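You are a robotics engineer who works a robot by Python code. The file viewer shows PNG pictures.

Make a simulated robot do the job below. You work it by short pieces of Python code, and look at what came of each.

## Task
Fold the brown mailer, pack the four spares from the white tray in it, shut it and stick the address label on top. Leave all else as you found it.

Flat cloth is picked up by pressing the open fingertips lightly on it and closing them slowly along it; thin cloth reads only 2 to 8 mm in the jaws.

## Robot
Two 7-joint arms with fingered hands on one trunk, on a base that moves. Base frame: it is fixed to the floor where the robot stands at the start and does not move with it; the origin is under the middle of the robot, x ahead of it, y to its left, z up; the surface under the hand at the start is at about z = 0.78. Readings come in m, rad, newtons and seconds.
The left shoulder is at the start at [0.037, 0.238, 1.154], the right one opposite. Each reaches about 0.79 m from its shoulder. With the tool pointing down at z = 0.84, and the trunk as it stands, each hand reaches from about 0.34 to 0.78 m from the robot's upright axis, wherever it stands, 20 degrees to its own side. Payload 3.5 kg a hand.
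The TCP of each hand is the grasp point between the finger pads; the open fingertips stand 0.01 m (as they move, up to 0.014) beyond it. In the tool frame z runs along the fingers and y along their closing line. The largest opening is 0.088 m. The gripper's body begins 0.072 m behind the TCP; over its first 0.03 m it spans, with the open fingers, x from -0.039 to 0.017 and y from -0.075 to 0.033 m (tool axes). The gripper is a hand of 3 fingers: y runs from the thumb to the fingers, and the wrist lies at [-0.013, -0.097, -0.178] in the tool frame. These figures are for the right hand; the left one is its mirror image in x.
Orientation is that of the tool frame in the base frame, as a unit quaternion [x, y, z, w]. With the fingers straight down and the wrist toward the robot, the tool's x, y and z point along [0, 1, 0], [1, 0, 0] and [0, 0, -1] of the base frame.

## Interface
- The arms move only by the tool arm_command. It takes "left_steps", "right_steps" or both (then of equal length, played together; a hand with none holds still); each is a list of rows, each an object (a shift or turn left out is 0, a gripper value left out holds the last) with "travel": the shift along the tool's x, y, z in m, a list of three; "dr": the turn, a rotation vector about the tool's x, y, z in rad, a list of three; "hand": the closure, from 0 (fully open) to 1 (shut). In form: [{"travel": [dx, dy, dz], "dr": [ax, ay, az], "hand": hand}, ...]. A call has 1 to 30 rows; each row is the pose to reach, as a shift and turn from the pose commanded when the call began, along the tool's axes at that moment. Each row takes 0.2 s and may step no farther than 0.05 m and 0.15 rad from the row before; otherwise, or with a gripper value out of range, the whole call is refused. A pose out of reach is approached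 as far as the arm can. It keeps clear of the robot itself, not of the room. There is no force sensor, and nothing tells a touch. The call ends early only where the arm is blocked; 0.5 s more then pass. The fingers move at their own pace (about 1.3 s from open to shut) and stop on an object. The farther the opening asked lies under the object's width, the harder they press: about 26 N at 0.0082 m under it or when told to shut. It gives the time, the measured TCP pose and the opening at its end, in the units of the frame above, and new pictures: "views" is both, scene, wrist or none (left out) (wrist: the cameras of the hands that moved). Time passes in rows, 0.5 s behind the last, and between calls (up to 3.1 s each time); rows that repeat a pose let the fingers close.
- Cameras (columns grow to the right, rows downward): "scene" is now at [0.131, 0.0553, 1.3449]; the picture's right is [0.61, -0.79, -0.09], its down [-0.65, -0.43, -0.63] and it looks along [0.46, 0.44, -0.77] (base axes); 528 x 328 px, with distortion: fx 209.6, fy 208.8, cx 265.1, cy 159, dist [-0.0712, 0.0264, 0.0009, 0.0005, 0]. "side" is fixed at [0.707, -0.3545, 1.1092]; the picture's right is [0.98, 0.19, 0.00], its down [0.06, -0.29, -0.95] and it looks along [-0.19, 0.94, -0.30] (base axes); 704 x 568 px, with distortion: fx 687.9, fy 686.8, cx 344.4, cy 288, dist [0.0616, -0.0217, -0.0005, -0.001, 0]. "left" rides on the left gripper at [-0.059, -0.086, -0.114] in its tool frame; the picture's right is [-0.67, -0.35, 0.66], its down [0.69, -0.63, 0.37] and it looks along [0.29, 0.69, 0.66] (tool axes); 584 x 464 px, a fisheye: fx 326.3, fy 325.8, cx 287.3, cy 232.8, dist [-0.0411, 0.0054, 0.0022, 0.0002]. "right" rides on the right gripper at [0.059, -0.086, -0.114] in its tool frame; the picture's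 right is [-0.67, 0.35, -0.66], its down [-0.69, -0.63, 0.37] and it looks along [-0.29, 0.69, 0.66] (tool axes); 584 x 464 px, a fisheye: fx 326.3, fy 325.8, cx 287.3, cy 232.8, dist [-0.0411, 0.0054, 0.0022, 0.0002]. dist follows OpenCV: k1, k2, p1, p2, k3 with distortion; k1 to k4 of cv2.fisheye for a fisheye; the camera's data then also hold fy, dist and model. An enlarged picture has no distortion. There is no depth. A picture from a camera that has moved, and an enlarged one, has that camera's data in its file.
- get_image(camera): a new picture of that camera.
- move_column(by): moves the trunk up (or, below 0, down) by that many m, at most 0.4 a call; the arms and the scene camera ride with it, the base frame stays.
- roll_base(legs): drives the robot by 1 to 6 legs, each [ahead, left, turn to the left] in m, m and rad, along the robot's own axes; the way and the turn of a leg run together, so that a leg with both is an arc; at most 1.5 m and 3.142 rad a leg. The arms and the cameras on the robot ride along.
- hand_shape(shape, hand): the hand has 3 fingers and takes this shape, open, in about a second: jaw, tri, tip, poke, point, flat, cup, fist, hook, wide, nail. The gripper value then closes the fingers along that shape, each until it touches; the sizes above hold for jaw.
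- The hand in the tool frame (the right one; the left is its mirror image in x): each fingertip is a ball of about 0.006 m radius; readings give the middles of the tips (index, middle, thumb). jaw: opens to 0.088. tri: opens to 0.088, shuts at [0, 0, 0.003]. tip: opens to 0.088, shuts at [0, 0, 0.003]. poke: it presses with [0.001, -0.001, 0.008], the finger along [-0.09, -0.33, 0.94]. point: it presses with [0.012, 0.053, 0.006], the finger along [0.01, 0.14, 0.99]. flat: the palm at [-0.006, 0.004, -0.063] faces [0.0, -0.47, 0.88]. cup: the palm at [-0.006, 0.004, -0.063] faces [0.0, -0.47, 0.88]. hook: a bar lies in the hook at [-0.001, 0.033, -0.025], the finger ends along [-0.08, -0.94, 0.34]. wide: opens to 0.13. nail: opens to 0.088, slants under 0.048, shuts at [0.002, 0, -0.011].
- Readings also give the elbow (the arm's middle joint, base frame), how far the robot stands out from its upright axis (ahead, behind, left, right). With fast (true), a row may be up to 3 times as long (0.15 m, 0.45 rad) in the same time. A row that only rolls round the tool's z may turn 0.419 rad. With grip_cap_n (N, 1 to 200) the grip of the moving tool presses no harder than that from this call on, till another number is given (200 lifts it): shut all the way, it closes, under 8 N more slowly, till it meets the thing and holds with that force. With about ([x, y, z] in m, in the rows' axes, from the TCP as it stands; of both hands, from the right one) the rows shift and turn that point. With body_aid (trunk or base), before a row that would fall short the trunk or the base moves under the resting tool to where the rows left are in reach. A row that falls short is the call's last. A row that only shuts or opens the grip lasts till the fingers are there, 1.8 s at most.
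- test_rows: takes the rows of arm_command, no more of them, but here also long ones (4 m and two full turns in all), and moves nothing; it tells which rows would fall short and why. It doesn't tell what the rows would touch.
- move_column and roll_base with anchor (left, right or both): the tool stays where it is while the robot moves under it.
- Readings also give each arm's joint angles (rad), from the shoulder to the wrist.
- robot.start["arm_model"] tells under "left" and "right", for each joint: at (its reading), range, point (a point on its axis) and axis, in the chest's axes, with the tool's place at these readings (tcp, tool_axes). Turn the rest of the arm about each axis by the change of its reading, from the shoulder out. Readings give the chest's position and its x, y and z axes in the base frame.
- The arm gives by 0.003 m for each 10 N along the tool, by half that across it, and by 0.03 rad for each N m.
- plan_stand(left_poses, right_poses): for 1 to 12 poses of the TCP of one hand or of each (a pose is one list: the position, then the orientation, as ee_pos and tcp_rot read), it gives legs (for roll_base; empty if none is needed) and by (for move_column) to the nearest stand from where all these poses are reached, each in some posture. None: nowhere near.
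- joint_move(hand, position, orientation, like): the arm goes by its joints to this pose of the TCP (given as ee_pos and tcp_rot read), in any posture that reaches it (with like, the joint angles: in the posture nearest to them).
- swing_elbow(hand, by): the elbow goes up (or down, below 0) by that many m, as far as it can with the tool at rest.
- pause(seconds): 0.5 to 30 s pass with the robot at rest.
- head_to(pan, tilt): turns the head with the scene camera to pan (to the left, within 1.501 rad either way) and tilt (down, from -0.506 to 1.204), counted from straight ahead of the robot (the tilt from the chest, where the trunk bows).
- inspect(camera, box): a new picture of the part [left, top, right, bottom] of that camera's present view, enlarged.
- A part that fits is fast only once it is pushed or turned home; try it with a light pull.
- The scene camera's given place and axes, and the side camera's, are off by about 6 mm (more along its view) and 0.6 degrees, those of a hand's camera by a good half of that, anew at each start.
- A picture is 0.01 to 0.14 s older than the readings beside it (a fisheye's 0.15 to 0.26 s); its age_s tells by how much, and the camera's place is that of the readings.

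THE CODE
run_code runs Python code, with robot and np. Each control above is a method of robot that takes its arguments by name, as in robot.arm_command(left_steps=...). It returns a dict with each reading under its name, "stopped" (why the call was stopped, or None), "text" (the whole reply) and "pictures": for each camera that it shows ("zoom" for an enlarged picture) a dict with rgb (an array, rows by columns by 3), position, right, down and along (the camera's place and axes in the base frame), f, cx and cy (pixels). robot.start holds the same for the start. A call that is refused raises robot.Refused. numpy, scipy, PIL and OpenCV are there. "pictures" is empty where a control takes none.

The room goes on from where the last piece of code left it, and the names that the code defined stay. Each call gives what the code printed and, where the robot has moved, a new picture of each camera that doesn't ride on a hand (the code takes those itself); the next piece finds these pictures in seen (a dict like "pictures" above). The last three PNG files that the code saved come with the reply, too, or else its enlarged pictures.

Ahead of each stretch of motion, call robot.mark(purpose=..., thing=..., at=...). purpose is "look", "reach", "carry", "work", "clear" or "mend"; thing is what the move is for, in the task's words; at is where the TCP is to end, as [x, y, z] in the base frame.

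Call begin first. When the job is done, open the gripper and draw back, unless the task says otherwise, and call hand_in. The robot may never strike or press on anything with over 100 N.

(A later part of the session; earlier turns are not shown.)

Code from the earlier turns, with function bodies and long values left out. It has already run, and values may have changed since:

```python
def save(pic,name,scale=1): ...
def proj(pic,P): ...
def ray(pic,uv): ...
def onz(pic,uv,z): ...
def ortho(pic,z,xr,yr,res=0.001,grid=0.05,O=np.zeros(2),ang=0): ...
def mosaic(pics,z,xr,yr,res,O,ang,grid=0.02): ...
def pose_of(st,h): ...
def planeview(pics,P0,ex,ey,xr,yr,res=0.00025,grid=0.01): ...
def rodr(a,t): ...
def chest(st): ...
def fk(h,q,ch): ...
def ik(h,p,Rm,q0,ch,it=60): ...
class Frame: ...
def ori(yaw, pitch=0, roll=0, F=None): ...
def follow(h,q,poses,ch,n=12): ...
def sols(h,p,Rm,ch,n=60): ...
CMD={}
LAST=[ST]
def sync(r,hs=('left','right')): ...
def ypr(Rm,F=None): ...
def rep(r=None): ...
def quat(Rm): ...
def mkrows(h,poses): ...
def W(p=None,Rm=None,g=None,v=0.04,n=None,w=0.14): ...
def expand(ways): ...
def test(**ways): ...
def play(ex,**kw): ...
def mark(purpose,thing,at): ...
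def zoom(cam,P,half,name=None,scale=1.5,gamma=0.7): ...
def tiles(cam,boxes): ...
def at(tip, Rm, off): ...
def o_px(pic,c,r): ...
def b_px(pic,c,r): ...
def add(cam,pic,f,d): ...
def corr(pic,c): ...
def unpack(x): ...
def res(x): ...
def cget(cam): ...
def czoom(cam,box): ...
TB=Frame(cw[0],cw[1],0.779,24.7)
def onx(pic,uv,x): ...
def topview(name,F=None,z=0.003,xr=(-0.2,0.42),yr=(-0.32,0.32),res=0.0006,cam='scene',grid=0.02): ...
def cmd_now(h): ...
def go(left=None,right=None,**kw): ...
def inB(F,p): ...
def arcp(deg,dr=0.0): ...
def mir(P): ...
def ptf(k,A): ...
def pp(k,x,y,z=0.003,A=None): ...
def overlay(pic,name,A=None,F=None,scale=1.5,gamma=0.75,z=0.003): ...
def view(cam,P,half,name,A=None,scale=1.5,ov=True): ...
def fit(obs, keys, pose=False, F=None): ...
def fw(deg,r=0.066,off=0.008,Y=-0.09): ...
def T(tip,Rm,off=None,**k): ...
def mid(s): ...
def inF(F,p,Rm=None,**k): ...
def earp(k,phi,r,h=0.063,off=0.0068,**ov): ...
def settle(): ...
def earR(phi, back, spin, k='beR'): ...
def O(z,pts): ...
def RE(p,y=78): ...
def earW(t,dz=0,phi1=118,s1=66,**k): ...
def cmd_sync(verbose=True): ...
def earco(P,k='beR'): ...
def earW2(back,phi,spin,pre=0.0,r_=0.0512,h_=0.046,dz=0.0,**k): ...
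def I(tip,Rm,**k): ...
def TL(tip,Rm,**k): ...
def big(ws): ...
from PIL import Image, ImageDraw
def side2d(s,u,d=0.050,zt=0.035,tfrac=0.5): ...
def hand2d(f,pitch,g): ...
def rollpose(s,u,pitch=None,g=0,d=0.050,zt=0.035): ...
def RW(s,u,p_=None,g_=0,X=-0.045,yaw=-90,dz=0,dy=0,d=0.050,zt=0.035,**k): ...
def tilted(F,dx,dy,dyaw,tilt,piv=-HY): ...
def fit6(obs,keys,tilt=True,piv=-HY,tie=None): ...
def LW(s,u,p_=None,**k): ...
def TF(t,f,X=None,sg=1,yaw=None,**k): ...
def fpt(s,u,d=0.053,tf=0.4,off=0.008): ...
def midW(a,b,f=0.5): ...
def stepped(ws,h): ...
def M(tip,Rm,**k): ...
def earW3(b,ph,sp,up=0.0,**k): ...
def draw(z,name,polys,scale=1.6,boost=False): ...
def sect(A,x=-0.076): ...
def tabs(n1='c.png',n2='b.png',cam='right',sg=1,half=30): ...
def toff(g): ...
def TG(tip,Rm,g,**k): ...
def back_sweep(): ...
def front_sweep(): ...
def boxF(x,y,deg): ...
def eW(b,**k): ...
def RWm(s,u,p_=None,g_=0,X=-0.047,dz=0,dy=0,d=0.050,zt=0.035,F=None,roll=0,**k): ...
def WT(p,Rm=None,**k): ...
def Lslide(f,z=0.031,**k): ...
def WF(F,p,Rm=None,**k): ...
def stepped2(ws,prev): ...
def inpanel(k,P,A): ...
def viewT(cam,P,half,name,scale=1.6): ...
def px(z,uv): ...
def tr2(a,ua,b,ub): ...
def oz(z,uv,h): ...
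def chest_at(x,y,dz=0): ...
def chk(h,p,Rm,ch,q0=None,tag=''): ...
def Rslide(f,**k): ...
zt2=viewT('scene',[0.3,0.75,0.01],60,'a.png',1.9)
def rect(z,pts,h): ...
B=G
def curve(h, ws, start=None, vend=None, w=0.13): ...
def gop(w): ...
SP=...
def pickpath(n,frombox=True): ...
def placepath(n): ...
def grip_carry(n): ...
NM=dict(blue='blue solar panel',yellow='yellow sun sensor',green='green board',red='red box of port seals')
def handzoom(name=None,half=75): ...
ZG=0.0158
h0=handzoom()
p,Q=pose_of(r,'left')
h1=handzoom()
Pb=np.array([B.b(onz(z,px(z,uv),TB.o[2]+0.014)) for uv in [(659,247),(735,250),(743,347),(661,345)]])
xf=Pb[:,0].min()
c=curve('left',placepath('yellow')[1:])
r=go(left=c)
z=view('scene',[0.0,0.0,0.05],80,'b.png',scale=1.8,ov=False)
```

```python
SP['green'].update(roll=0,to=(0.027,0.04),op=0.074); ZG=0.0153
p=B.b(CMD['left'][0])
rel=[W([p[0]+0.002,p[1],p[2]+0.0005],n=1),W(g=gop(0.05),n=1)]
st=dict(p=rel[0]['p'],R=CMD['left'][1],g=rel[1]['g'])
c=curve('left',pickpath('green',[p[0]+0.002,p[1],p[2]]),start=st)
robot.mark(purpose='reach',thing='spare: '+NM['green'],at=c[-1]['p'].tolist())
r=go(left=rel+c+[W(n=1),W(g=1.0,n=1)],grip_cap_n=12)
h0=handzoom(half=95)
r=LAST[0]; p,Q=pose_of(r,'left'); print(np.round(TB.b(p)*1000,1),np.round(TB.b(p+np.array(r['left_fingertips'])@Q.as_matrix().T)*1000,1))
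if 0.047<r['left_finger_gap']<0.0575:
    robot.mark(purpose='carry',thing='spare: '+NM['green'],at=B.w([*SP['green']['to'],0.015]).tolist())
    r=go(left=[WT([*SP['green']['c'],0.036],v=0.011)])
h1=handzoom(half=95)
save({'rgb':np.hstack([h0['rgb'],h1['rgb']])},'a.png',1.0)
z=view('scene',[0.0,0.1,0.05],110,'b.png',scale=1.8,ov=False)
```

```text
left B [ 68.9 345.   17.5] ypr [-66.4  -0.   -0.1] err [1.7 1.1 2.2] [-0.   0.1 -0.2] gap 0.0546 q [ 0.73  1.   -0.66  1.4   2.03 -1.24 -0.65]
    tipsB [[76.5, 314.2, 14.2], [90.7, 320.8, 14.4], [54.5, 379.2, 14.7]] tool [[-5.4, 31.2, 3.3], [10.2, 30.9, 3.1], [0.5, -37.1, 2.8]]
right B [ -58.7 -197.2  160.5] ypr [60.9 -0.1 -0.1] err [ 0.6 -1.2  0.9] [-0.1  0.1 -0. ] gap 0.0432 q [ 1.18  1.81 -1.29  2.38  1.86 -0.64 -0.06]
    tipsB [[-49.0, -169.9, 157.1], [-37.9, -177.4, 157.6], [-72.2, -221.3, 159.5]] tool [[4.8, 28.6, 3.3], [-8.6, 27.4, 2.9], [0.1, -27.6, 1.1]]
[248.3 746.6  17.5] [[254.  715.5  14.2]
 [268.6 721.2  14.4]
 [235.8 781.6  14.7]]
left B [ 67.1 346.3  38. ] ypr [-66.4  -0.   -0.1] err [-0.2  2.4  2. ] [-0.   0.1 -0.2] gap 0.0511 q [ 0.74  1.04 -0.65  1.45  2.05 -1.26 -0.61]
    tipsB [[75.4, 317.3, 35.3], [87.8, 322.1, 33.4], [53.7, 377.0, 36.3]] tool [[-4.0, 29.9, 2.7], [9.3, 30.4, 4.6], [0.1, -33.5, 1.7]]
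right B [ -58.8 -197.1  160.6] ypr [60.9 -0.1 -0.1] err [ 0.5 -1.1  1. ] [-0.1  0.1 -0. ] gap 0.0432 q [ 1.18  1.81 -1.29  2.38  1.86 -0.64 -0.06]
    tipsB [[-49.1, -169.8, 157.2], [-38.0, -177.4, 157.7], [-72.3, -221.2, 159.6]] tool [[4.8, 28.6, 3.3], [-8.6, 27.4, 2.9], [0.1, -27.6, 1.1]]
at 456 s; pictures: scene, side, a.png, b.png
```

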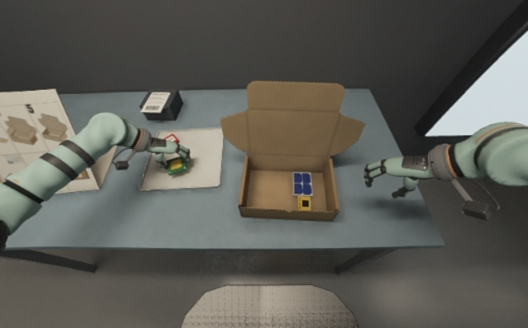

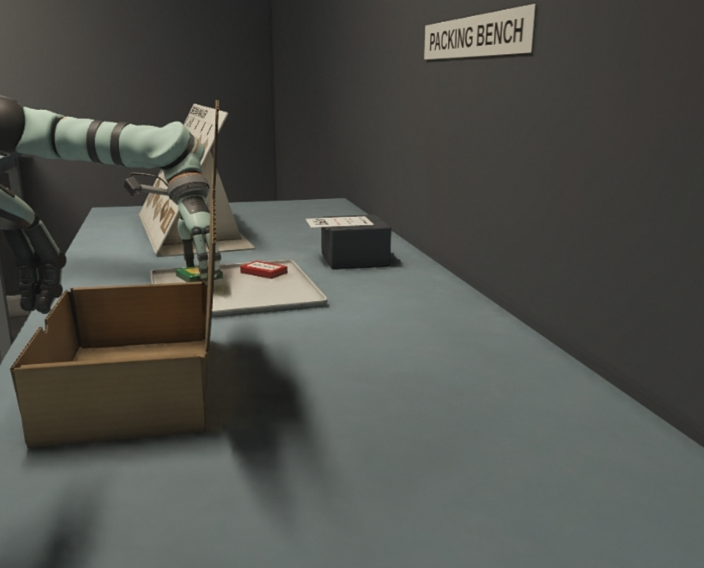

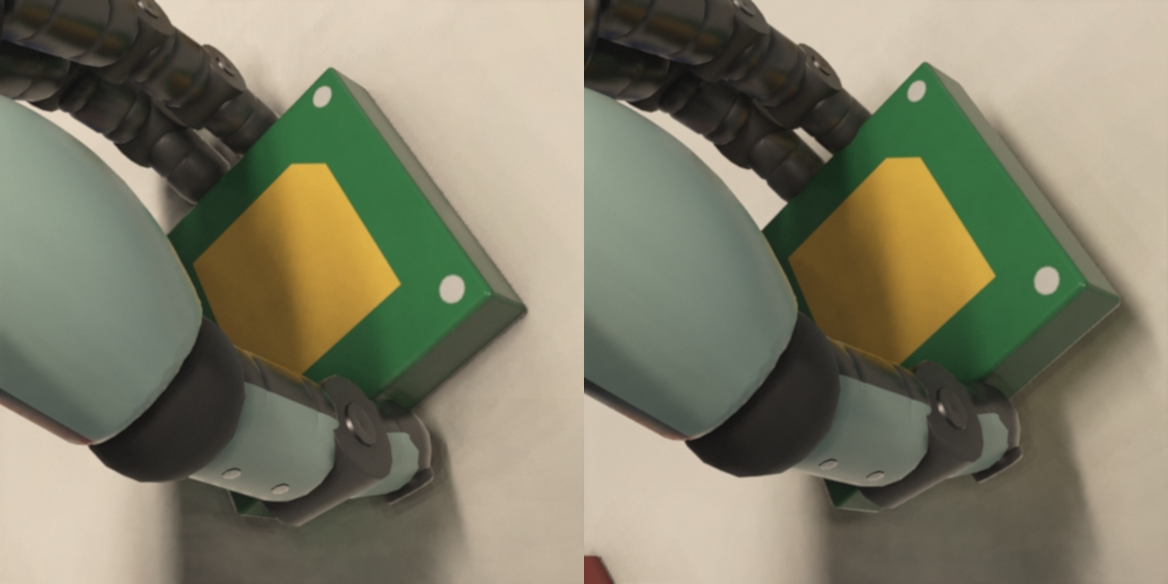

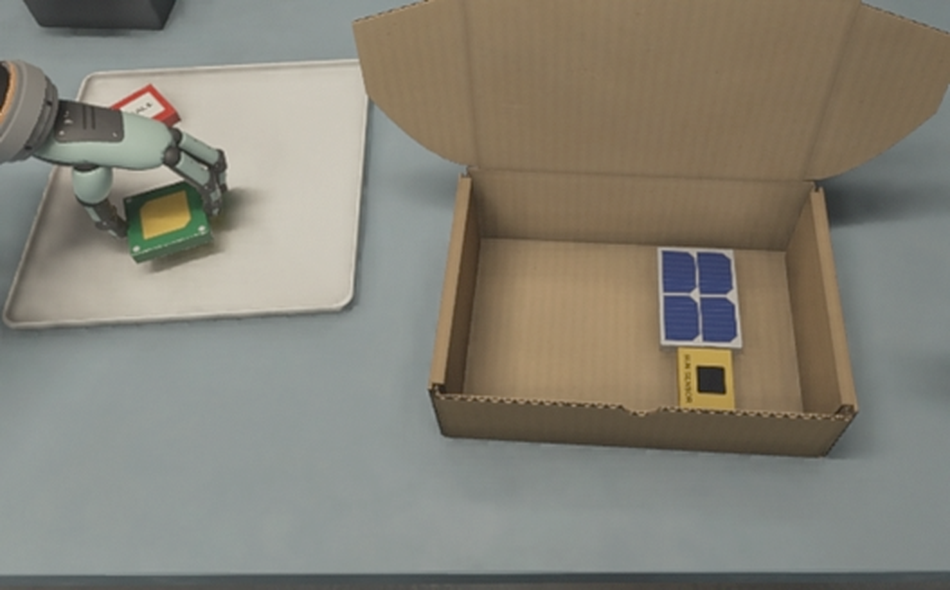

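```python
zs=viewT('side',[0.245,0.745,0.035],45,'a.png',1.3)
zc=viewT('scene',[0.245,0.745,0.035],22,'b.png',1.7)
h2=handzoom(half=60); draw(h2,'c.png',[],scale=1.5,boost=True)
```

```text
at 456 s; pictures: a.png, b.png, c.png
```

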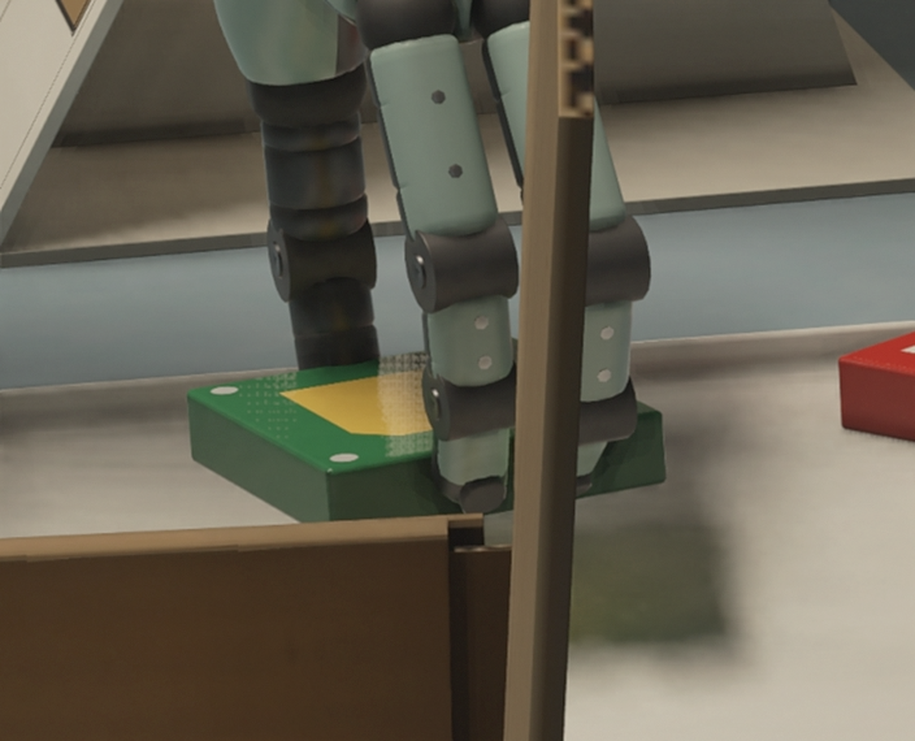

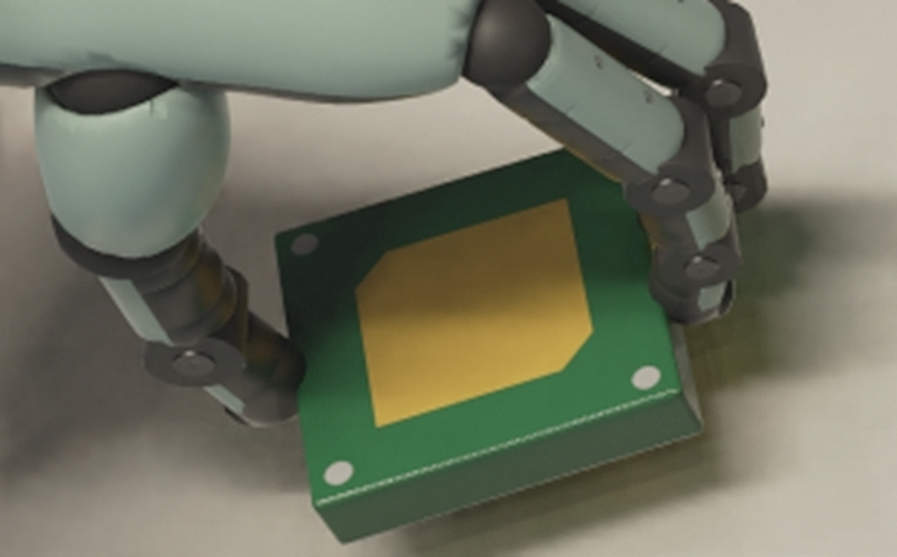

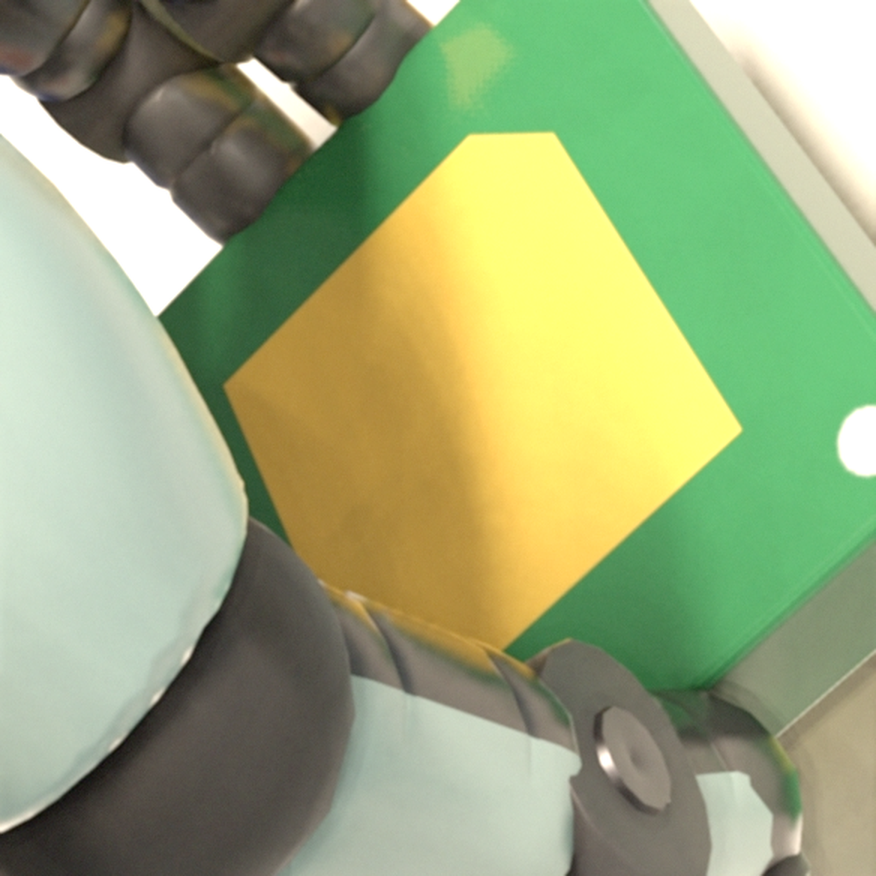

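```python
ws=placepath('green')[1:]
for x in ws[-3:]: x['R']=ori(-82,0,0)
ws[-1]['p']=B.w([*SP['green']['to'],0.0152])
c=curve('left',ws); print(len(c))
r=go(left=c)
zl=view('left',[0.027,0.04,0.01],170,'a.png',scale=1.6,ov=False)
z=view('scene',[0.0,0.0,0.05],80,'b.png',scale=1.8,ov=False)
```

```text
15
left B [28.1 38.5 16.9] ypr [-82.2   0.    0.1] err [ 1.1 -1.5  1.7] [-0.  -0.1 -0.2] gap 0.0511 q [ 0.99  0.5  -0.98  1.54  1.59 -1.19 -0.18]
    tipsB [[26.5, 9.3, 13.9], [41.4, 9.6, 12.3], [23.6, 71.7, 15.2]] tool [[-5.5, 28.7, 3.0], [9.3, 30.4, 4.6], [0.1, -33.5, 1.7]]
right B [ -59.3 -197.8  158.7] ypr [60.9 -0.1 -0.1] err [ 0.  -1.8 -0.9] [-0.1  0.1 -0. ] gap 0.0432 q [ 1.18  1.81 -1.29  2.39  1.87 -0.64 -0.06]
    tipsB [[-49.6, -170.5, 155.3], [-38.5, -178.1, 155.8], [-72.8, -221.9, 157.7]] tool [[4.8, 28.6, 3.3], [-8.6, 27.4, 2.9], [0.1, -27.6, 1.1]]
at 460 s; pictures: scene, side, a.png, b.png
```

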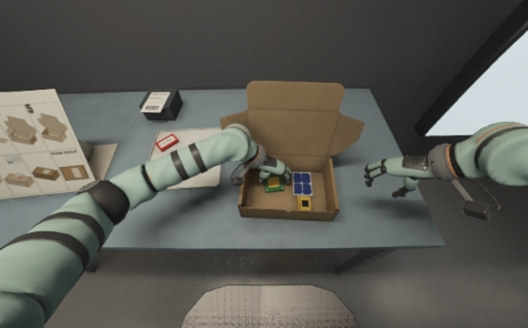

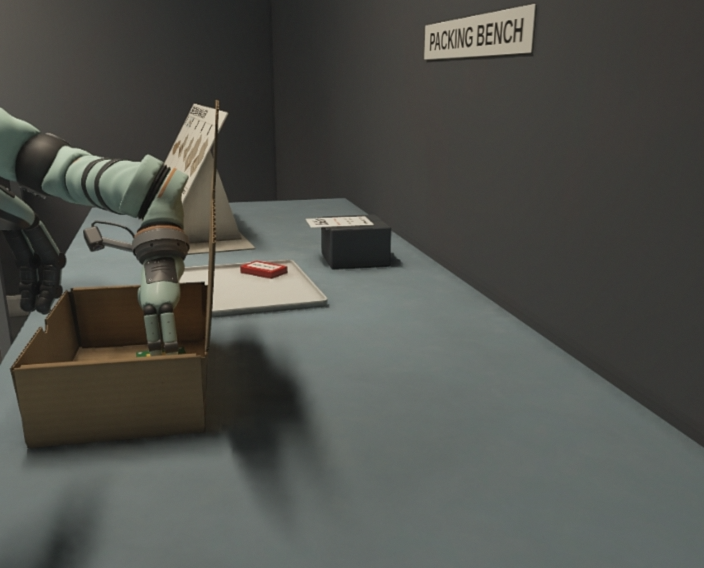

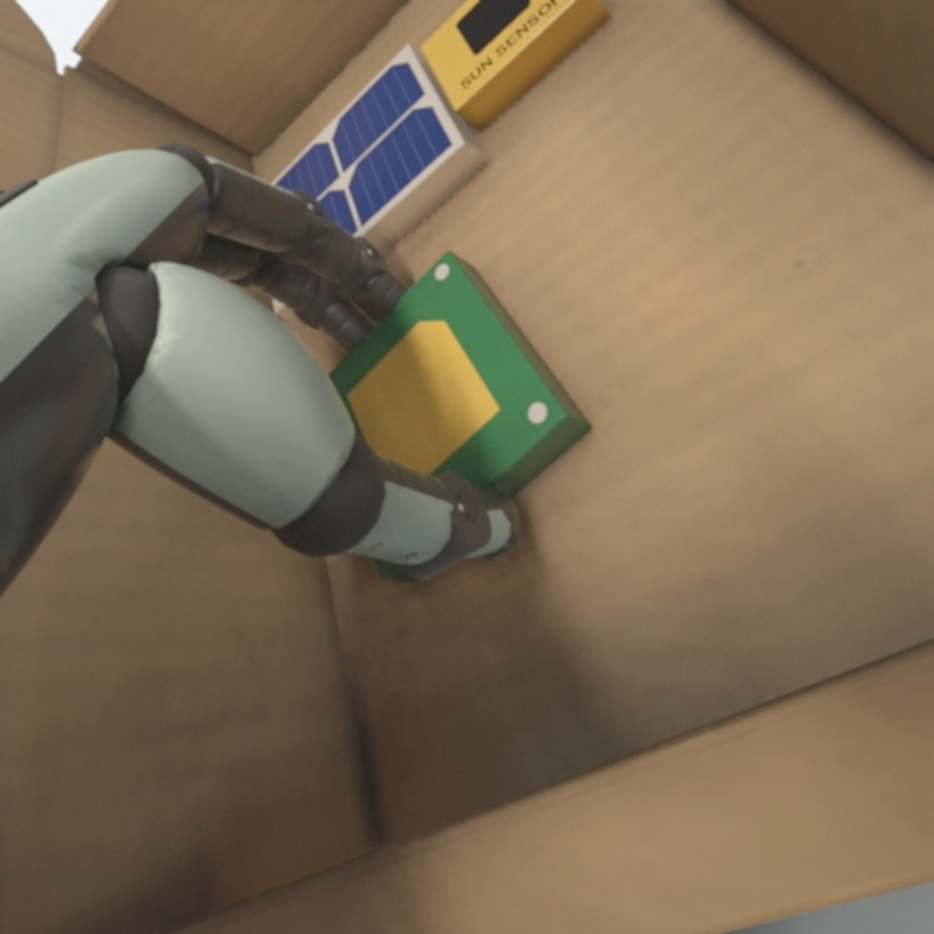

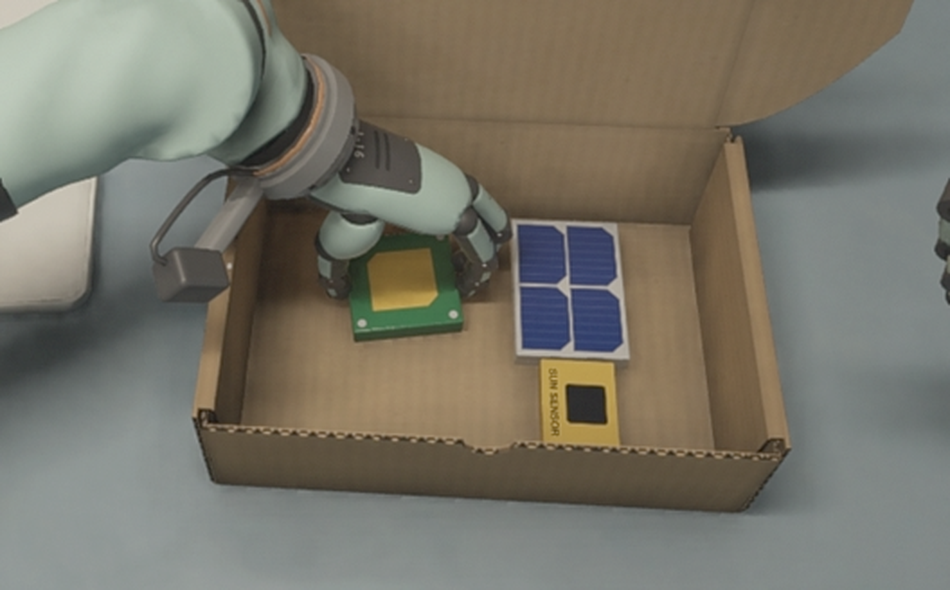

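```python
zt3=viewT('scene',[0.34,0.83,0.01],22,'a.png',1.7)
for uv in [(343,128),(322,160),(290,240),(255,335),(180,560)]: print(oz(zt2,uv,0.0105))
s=SP['red']; c=np.array(s['c']); y=np.array([np.cos(np.radians(-46)),np.sin(np.radians(-46))])
for op in (0.080,0.082,0.085): print(op,np.round((c-(op/2+0.0067)*y)*1000,1))
im=Image.open('a.png'); d=ImageDraw.Draw(im)
for cc in (c-(0.041+0.0067)*y,c+(0.041+0.0062)*y):
    P=np.array([[cc[0]+0.007*np.cos(a),cc[1]+0.007*np.sin(a),0.011] for a in np.linspace(0,6.3,20)])
    d.line([tuple(u) for u in (proj(zt3,TB.w(P))+0.5)*1.7],fill=(0,0,255))
im.save('a.png')
```

```text
[414.  860.7  10.5]
[394.2 864.3  10.5]
[347.3 863.7  10.5]
[295.8 861.8  10.5]
[189.6 855.   10.5]
0.08 [323.9 845.9]
0.082 [323.2 846.6]
0.085 [322.1 847.7]
at 460 s; pictures: a.png
```

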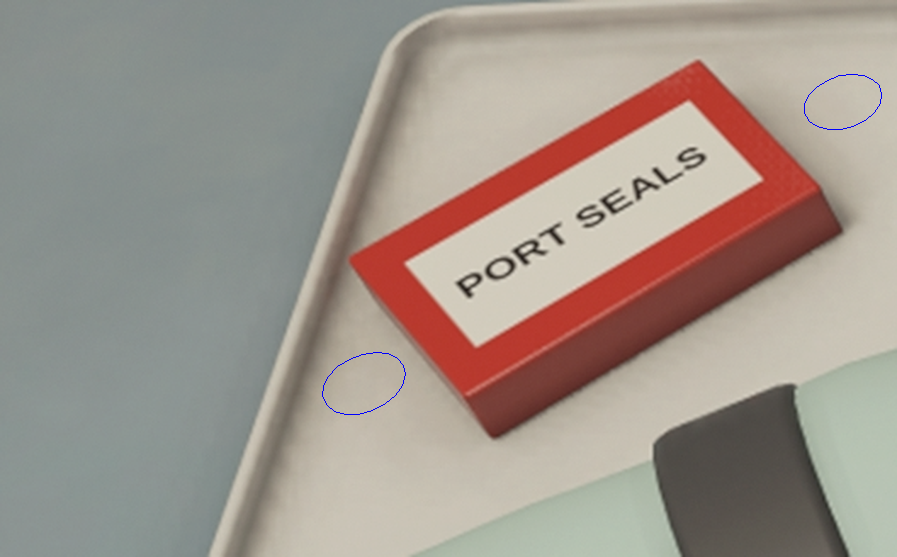

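```python
print('card foot',oz(zc,(328,493),0.001) if zc['rgb'].shape else None)
sd=cget('side'); sd['scale']=1
sc=cget('scene'); sc['scale']=1
print('side foot',oz(sd,(158,253),0.001),oz(sd,(255,248),0.001))
d=ray(sd,(226,112)); o=np.array(sd['position']); dT=TB.R.T@d; oT=TB.b(o)
for Y in (0.98,1.0,1.02): print(np.round(oT+dT*(Y-oT[1])/dT[1],3))
print('scene foot',oz(sc,(98,190),0.001),oz(sc,(117,145),0.001))
ch=(np.array(LAST[0]['chest position']),np.array(LAST[0]['chest axes']).T)
q=chk('left',TB.w([0.3563,0.8123,0.015]),ori(-46,0,0,F=TB),ch,[0.9,0.8,-0.65,1.0,1.7,-1.2,-0.4]); print(np.round(TB.b(fk('left',q,ch)[2][3])*1000))
```

```text
card foot [232.6 780.3   1. ]
side foot [1.7760e+02 1.0161e+03 1.0000e+00] [3.6490e+02 1.0134e+03 1.0000e+00]
[0.319 0.98  0.267]
[0.321 1.    0.266]
[0.322 1.02  0.265]
scene foot [171.7 991.6   1. ] [3.560e+02 1.008e+03 1.000e+00]
 left e 0.0 q [ 0.94  0.78 -0.53  0.77  1.88 -1.23 -0.66] marg 0.73 wr [298. 891. 193.] d 0.566
[ 17. 862. 242.]
at 460 s; pictures: none, as the robot has not moved
```

```python
ZG=0.0152; SP['red'].update(to=(-0.034,0.04),op=0.083)
p=B.b(CMD['left'][0])
rel=[W(g=gop(0.068),n=1)]
st=dict(p=CMD['left'][0],R=CMD['left'][1],g=rel[0]['g'])
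c=curve('left',pickpath('red',p),start=st)
robot.mark(purpose='reach',thing='spare: '+NM['red'],at=c[-1]['p'].tolist())
r=go(left=rel+c+[W(n=1)])
r=LAST[0]; p,Q=pose_of(r,'left'); print(np.round(TB.b(p)*1000,1),np.round(TB.b(p+np.array(r['left_fingertips'])@Q.as_matrix().T)*1000,1))
h0=handzoom(half=120)
if TB.b(p)[2]<0.0185:
    r=go(left=[W(g=1.0,n=1)],grip_cap_n=12)
    if 0.060<r['left_finger_gap']<0.0715:
        robot.mark(purpose='carry',thing='spare: '+NM['red'],at=B.w([*SP['red']['to'],0.015]).tolist())
        r=go(left=[WT([*SP['red']['c'],0.036],v=0.011)])
h1=handzoom(half=120)
save({'rgb':np.hstack([h0['rgb'],h1['rgb']])},'a.png',1.0)
zs=viewT('side',[0.356,0.812,0.035],45,'b.png',1.3)
z=view('scene',[0.0,0.1,0.05],110,'c.png',scale=1.8,ov=False)
```

```text
Traceback (most recent call last):
  File "code187", line 5, in <module>
    c=curve('left',pickpath('red',p),start=st)
                   ~~~~~~~~^^^^^^^^^
  File "code174", line 30, in pickpath
    if frombox:
       ^^^^^^^
ValueError: The truth value of an array with more than one element is ambiguous. Use a.any() or a.all()
at 460 s; pictures: none, as the robot has not moved
```

```python
p=B.b(CMD['left'][0])
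c=curve('left',pickpath('red',list(p)),start=st)
robot.mark(purpose='reach',thing='spare: '+NM['red'],at=c[-1]['p'].tolist())
r=go(left=rel+c+[W(n=1)])
r=LAST[0]; p,Q=pose_of(r,'left'); print(np.round(TB.b(p)*1000,1),np.round(TB.b(p+np.array(r['left_fingertips'])@Q.as_matrix().T)*1000,1))
h0=handzoom(half=120)
if TB.b(p)[2]<0.0185:
    r=go(left=[W(g=1.0,n=1)],grip_cap_n=12)
    if 0.060<r['left_finger_gap']<0.0715:
        robot.mark(purpose='carry',thing='spare: '+NM['red'],at=B.w([*SP['red']['to'],0.015]).tolist())
        r=go(left=[WT([*SP['red']['c'],0.036],v=0.011)])
h1=handzoom(half=120)
save({'rgb':np.hstack([h0['rgb'],h1['rgb']])},'a.png',1.0)
zs=viewT('side',[0.356,0.812,0.035],45,'b.png',1.3)
z=view('scene',[0.0,0.1,0.05],110,'c.png',scale=1.8,ov=False)
```

```text
left B [174.6 419.   15. ] ypr [-42.6   0.3  -0. ] err [ 1.6  2.2 -0.2] [-0.2 -0.2  0.1] gap 0.0834 q [ 0.96  0.82 -0.63  0.79  1.94 -1.18 -0.66]
    tipsB [[204.0, 385.2, 10.9], [215.6, 394.0, 10.7], [138.9, 451.6, 13.1]] tool [[-5.1, 44.5, 4.3], [9.3, 47.1, 4.5], [-0.2, -48.3, 1.7]]
right B [ -59.8 -196.9  158.8] ypr [60.9 -0.1 -0.1] err [-0.5 -0.9 -0.8] [-0.1  0.1 -0. ] gap 0.0432 q [ 1.18  1.81 -1.29  2.39  1.86 -0.64 -0.06]
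    tipsB [[-50.1, -169.6, 155.4], [-39.0, -177.1, 155.9], [-73.3, -221.0, 157.8]] tool [[4.8, 28.6, 3.3], [-8.6, 27.4, 2.9], [0.1, -27.6, 1.1]]
rebased left [0.7 0.7 0.7] 0.1 resid 0.9
[358.1 814.4  15. ] [[385.4 778.9  10.9]
 [397.5 787.1  10.7]
 [324.3 849.   13.1]]
left B [174.7 418.8  15.2] ypr [-42.7   0.1   0.2] err [ 1.1  1.3 -0.7] [ 0.1 -0.1 -0.1] gap 0.0746 q [ 0.96  0.82 -0.63  0.79  1.94 -1.18 -0.66]
    tipsB [[204.0, 384.9, 11.0], [207.6, 400.7, 12.3], [140.2, 449.8, 12.3]] tool [[-5.1, 44.5, 4.3], [9.0, 36.4, 3.0], [-0.7, -46.4, 2.8]]
right B [ -59.8 -196.8  158.7] ypr [60.9 -0.1 -0.1] err [-0.4 -0.8 -0.9] [-0.1  0.1 -0. ] gap 0.0432 q [ 1.18  1.81 -1.29  2.39  1.86 -0.64 -0.06]
    tipsB [[-50.1, -169.5, 155.3], [-38.9, -177.0, 155.8], [-73.3, -220.9, 157.7]] tool [[4.8, 28.6, 3.3], [-8.6, 27.4, 2.9], [0.1, -27.6, 1.1]]
at 466 s; pictures: scene, side, a.png, b.png, c.png
```

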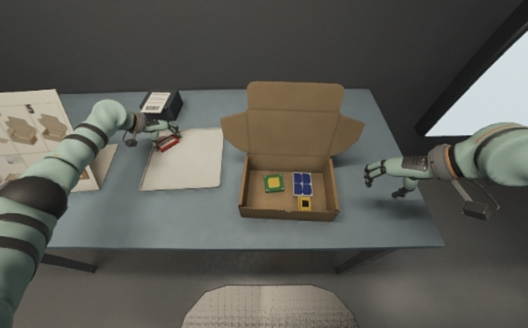

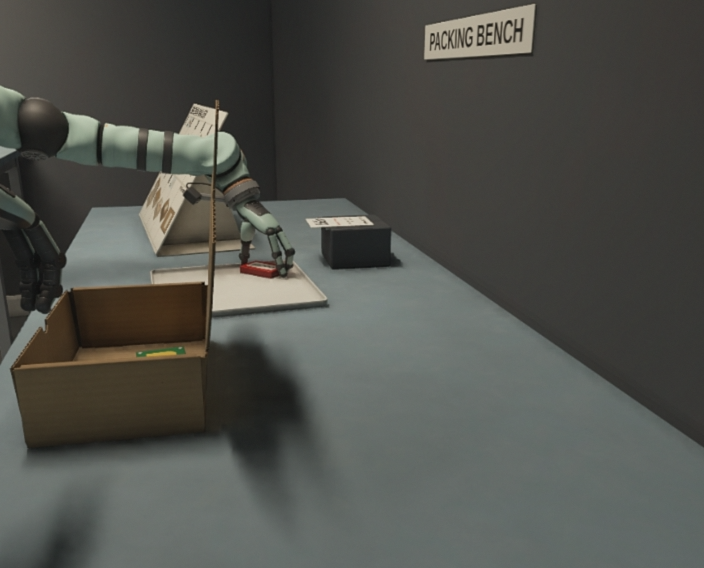

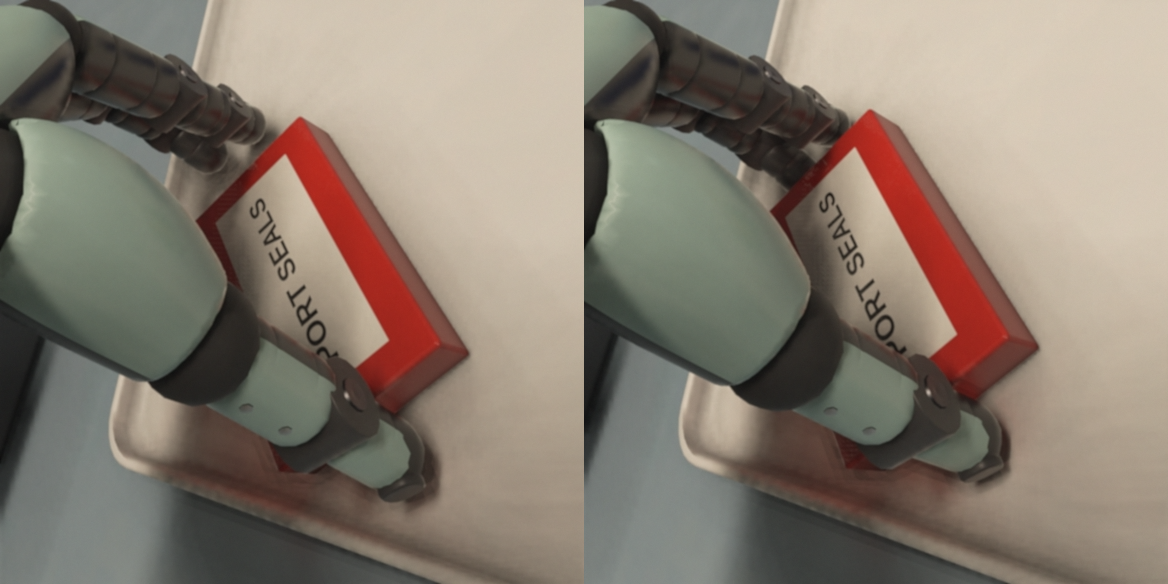

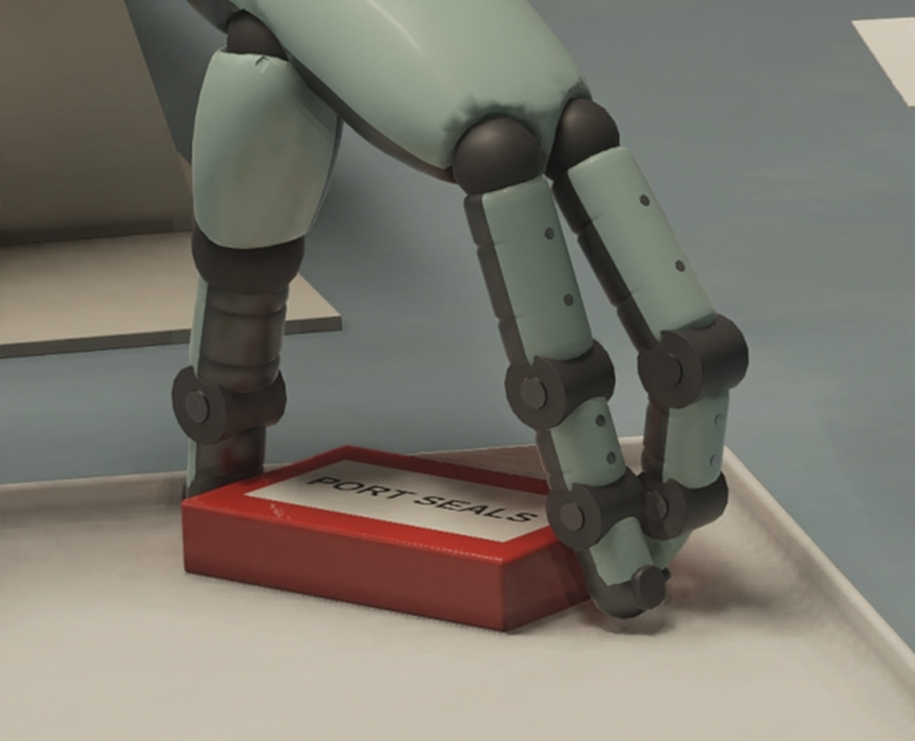

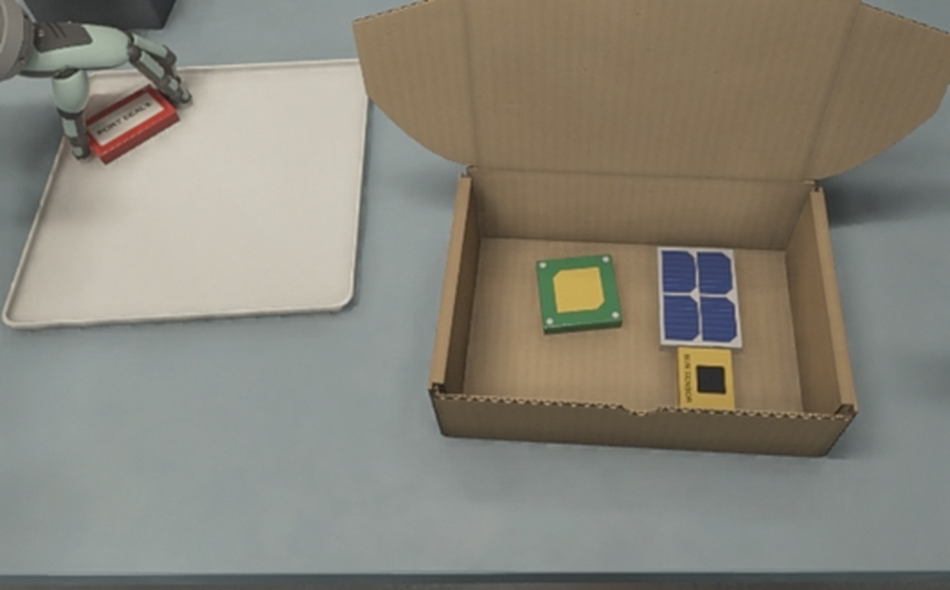

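```python
pc=TB.b(CMD['left'][0])
r=go(left=[WT(pc+[0,0,0.0015],n=1),W(n=1)])
h0=handzoom(half=120)
zs=viewT('side',[0.356,0.812,0.035],45,'b.png',1.3)
save(h0,'a.png',1.2)
```

```text
left B [175.1 418.9  15.5] ypr [-42.7   0.1   0.2] err [ 1.4  1.4 -1.9] [ 0.1 -0.1 -0.1] gap 0.0749 q [ 0.96  0.82 -0.63  0.79  1.94 -1.18 -0.66]
    tipsB [[201.1, 387.4, 11.1], [209.3, 399.7, 11.5], [144.8, 445.7, 10.8]] tool [[-5.5, 40.4, 4.5], [9.1, 38.1, 4.1], [-0.9, -40.5, 4.6]]
right B [ -59.6 -196.7  158.7] ypr [60.9 -0.1 -0.1] err [-0.3 -0.7 -0.9] [-0.1  0.1 -0. ] gap 0.0432 q [ 1.18  1.81 -1.29  2.39  1.86 -0.64 -0.06]
    tipsB [[-49.9, -169.4, 155.3], [-38.8, -177.0, 155.8], [-73.1, -220.8, 157.7]] tool [[4.8, 28.6, 3.3], [-8.6, 27.4, 2.9], [0.1, -27.6, 1.1]]
at 467 s; pictures: scene, side, b.png, a.png
```

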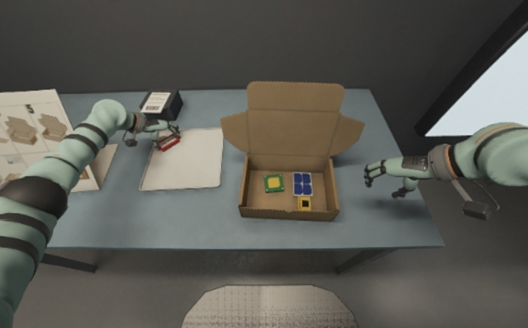

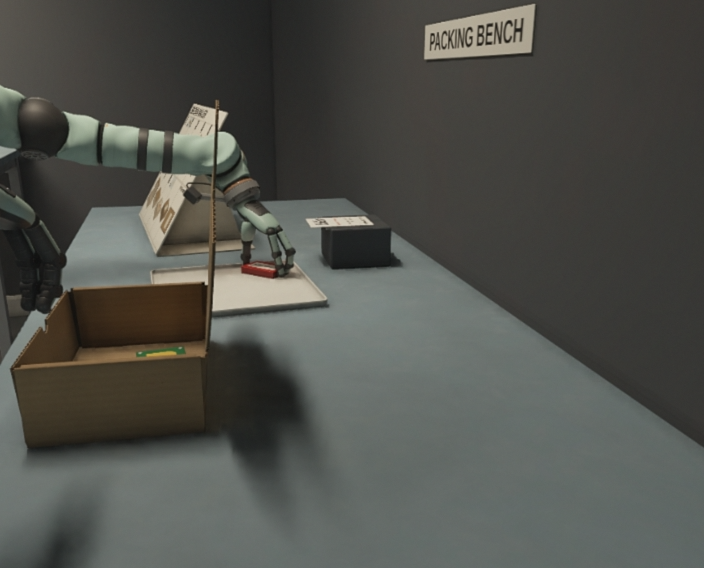

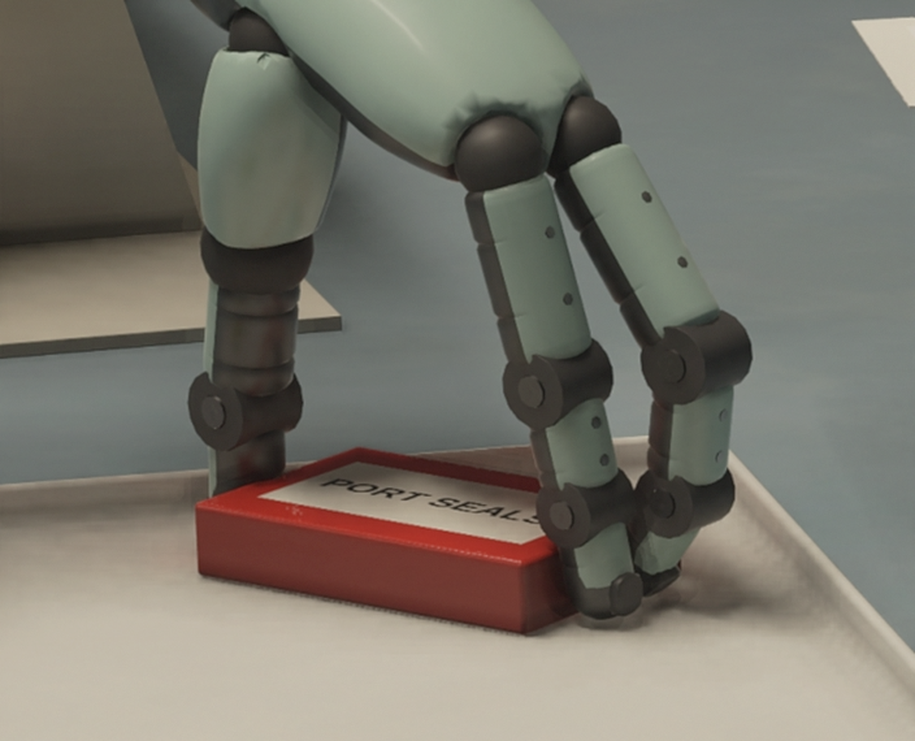

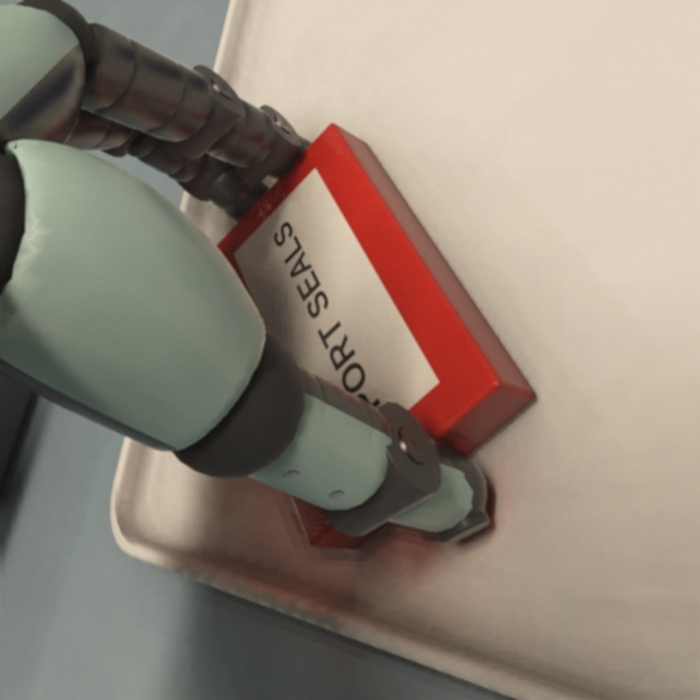

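```python
robot.mark(purpose='carry',thing='spare: '+NM['red'],at=B.w([*SP['red']['to'],0.015]).tolist())
r=go(left=[WT([pc[0],pc[1],0.037],v=0.011)])
h1=handzoom(half=120)
save({'rgb':np.hstack([h0['rgb'],h1['rgb']])},'a.png',1.0)
zs=viewT('side',[0.356,0.812,0.035],45,'b.png',1.3)
```

```text
left B [173.5 416.4  35.5] ypr [-42.6   0.1   0.2] err [-0.2 -1.1 -1.5] [ 0.1 -0.1  0.1] gap 0.0748 q [ 0.96  0.86 -0.63  0.86  1.94 -1.2  -0.59]
    tipsB [[199.5, 385.0, 31.1], [208.7, 397.6, 32.9], [144.1, 443.9, 32.0]] tool [[-5.5, 40.4, 4.5], [10.0, 38.6, 2.7], [0.4, -40.3, 3.4]]
right B [ -59.8 -196.8  158.7] ypr [60.9 -0.1 -0.1] err [-0.4 -0.8 -0.9] [-0.1  0.1 -0. ] gap 0.0432 q [ 1.18  1.81 -1.29  2.38  1.86 -0.64 -0.06]
    tipsB [[-50.1, -169.5, 155.3], [-38.9, -177.0, 155.8], [-73.3, -220.9, 157.7]] tool [[4.8, 28.6, 3.3], [-8.6, 27.4, 2.9], [0.1, -27.6, 1.1]]
at 468 s; pictures: scene, side, a.png, b.png
```

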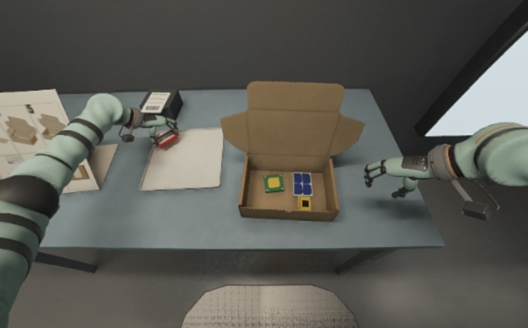

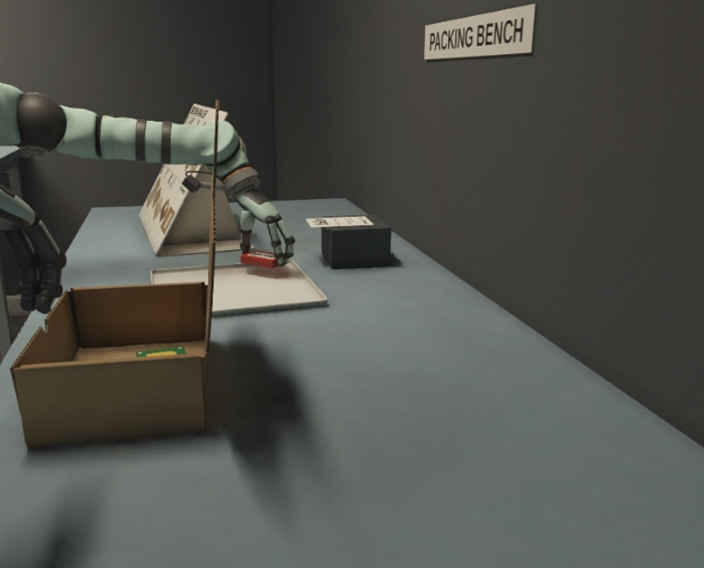

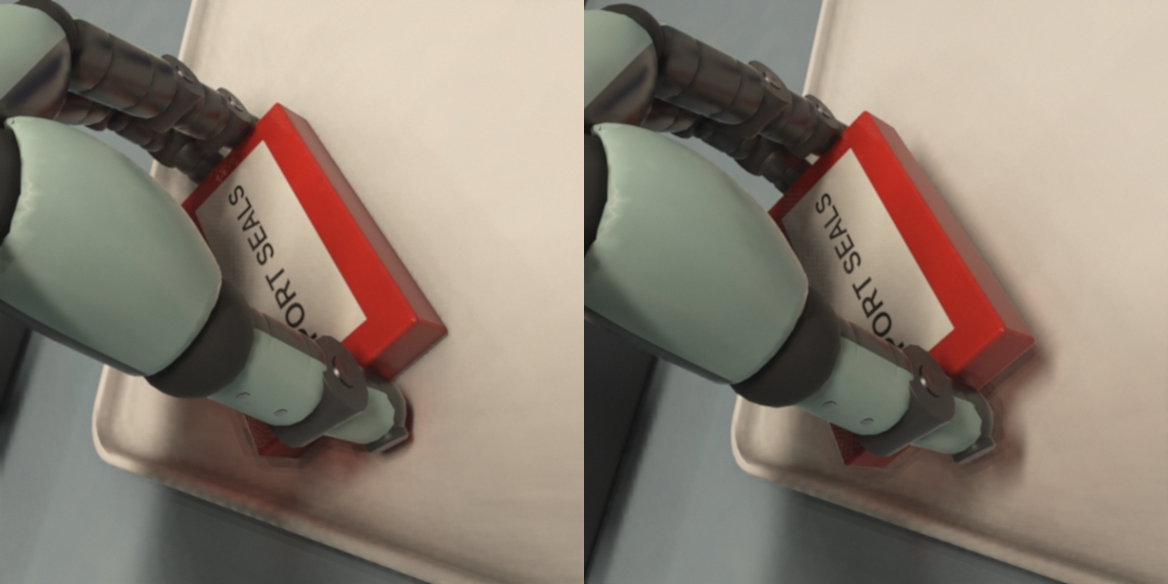

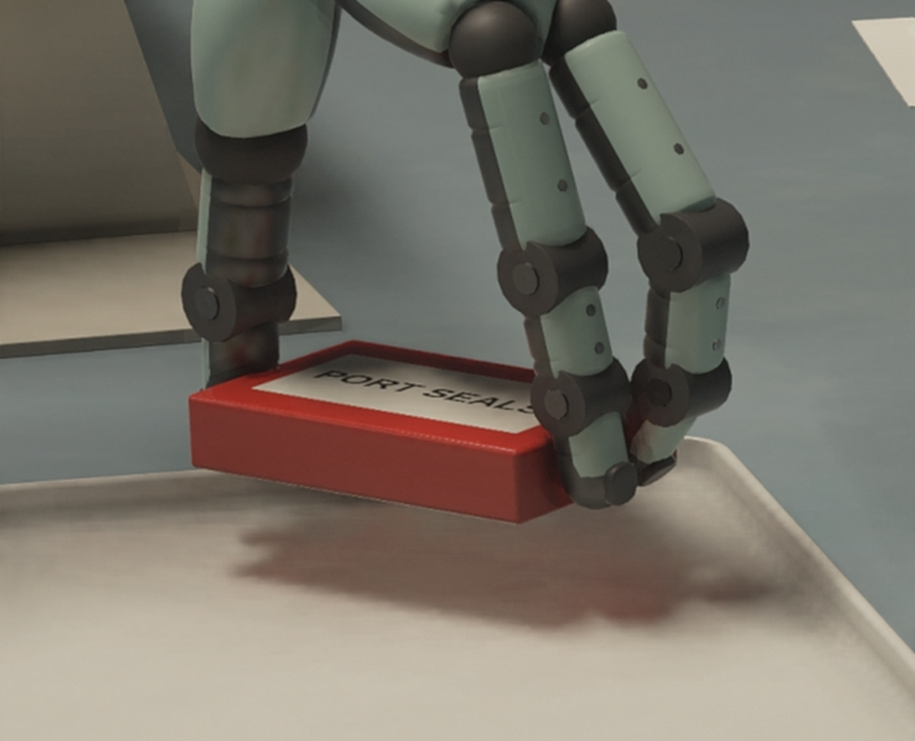

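```python
Pg=np.array([B.b(onz(z,px(z,uv),TB.o[2]+0.014)) for uv in [(537,258),(619,255),(622,320),(543,326)]]); print(np.round(Pg*1000,1))
SP['red']['to']=(float(Pg[:,0].min()-0.0265),0.04); print(SP['red']['to'])
ws=placepath('red')[1:]; ws[-1]['p']=B.w([*SP['red']['to'],0.0155])
c=curve('left',ws); print(len(c))
r=go(left=c)
zl=view('left',[-0.03,0.04,0.01],170,'a.png',scale=1.6,ov=False)
z=view('scene',[0.0,0.0,0.05],80,'b.png',scale=1.8,ov=False)
```

```text
[[53.7 70.9 14. ]
 [59.2 10.6 14. ]
 [ 5.5  8.4 14. ]
 [-1.9 63.5 14. ]]
(-0.028402027249178622, 0.04)
18
left B [-28.6  39.9  16.5] ypr [-90.1  -0.    0. ] err [-0.2 -0.1  1. ] [ 0.   0.  -0.1] gap 0.0747 q [ 0.93  0.56 -1.02  1.72  1.6  -1.23 -0.18]
    tipsB [[-33.9, 0.9, 11.5], [-19.0, 2.8, 12.1], [-28.1, 78.8, 12.7]] tool [[-5.2, 39.0, 5.0], [9.7, 37.0, 4.4], [0.5, -38.9, 3.8]]
right B [ -60.3 -198.7  158.4] ypr [60.9 -0.1 -0.1] err [-1.  -2.7 -1.2] [-0.1  0.1 -0. ] gap 0.0432 q [ 1.18  1.81 -1.29  2.38  1.86 -0.64 -0.06]
    tipsB [[-50.6, -171.4, 155.0], [-39.5, -179.0, 155.5], [-73.8, -222.8, 157.4]] tool [[4.8, 28.6, 3.3], [-8.6, 27.4, 2.9], [0.1, -27.6, 1.1]]
rebased left [-0.9 -0.1  0.1] 0.04 resid 0.6
at 472 s; pictures: scene, side, a.png, b.png
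```

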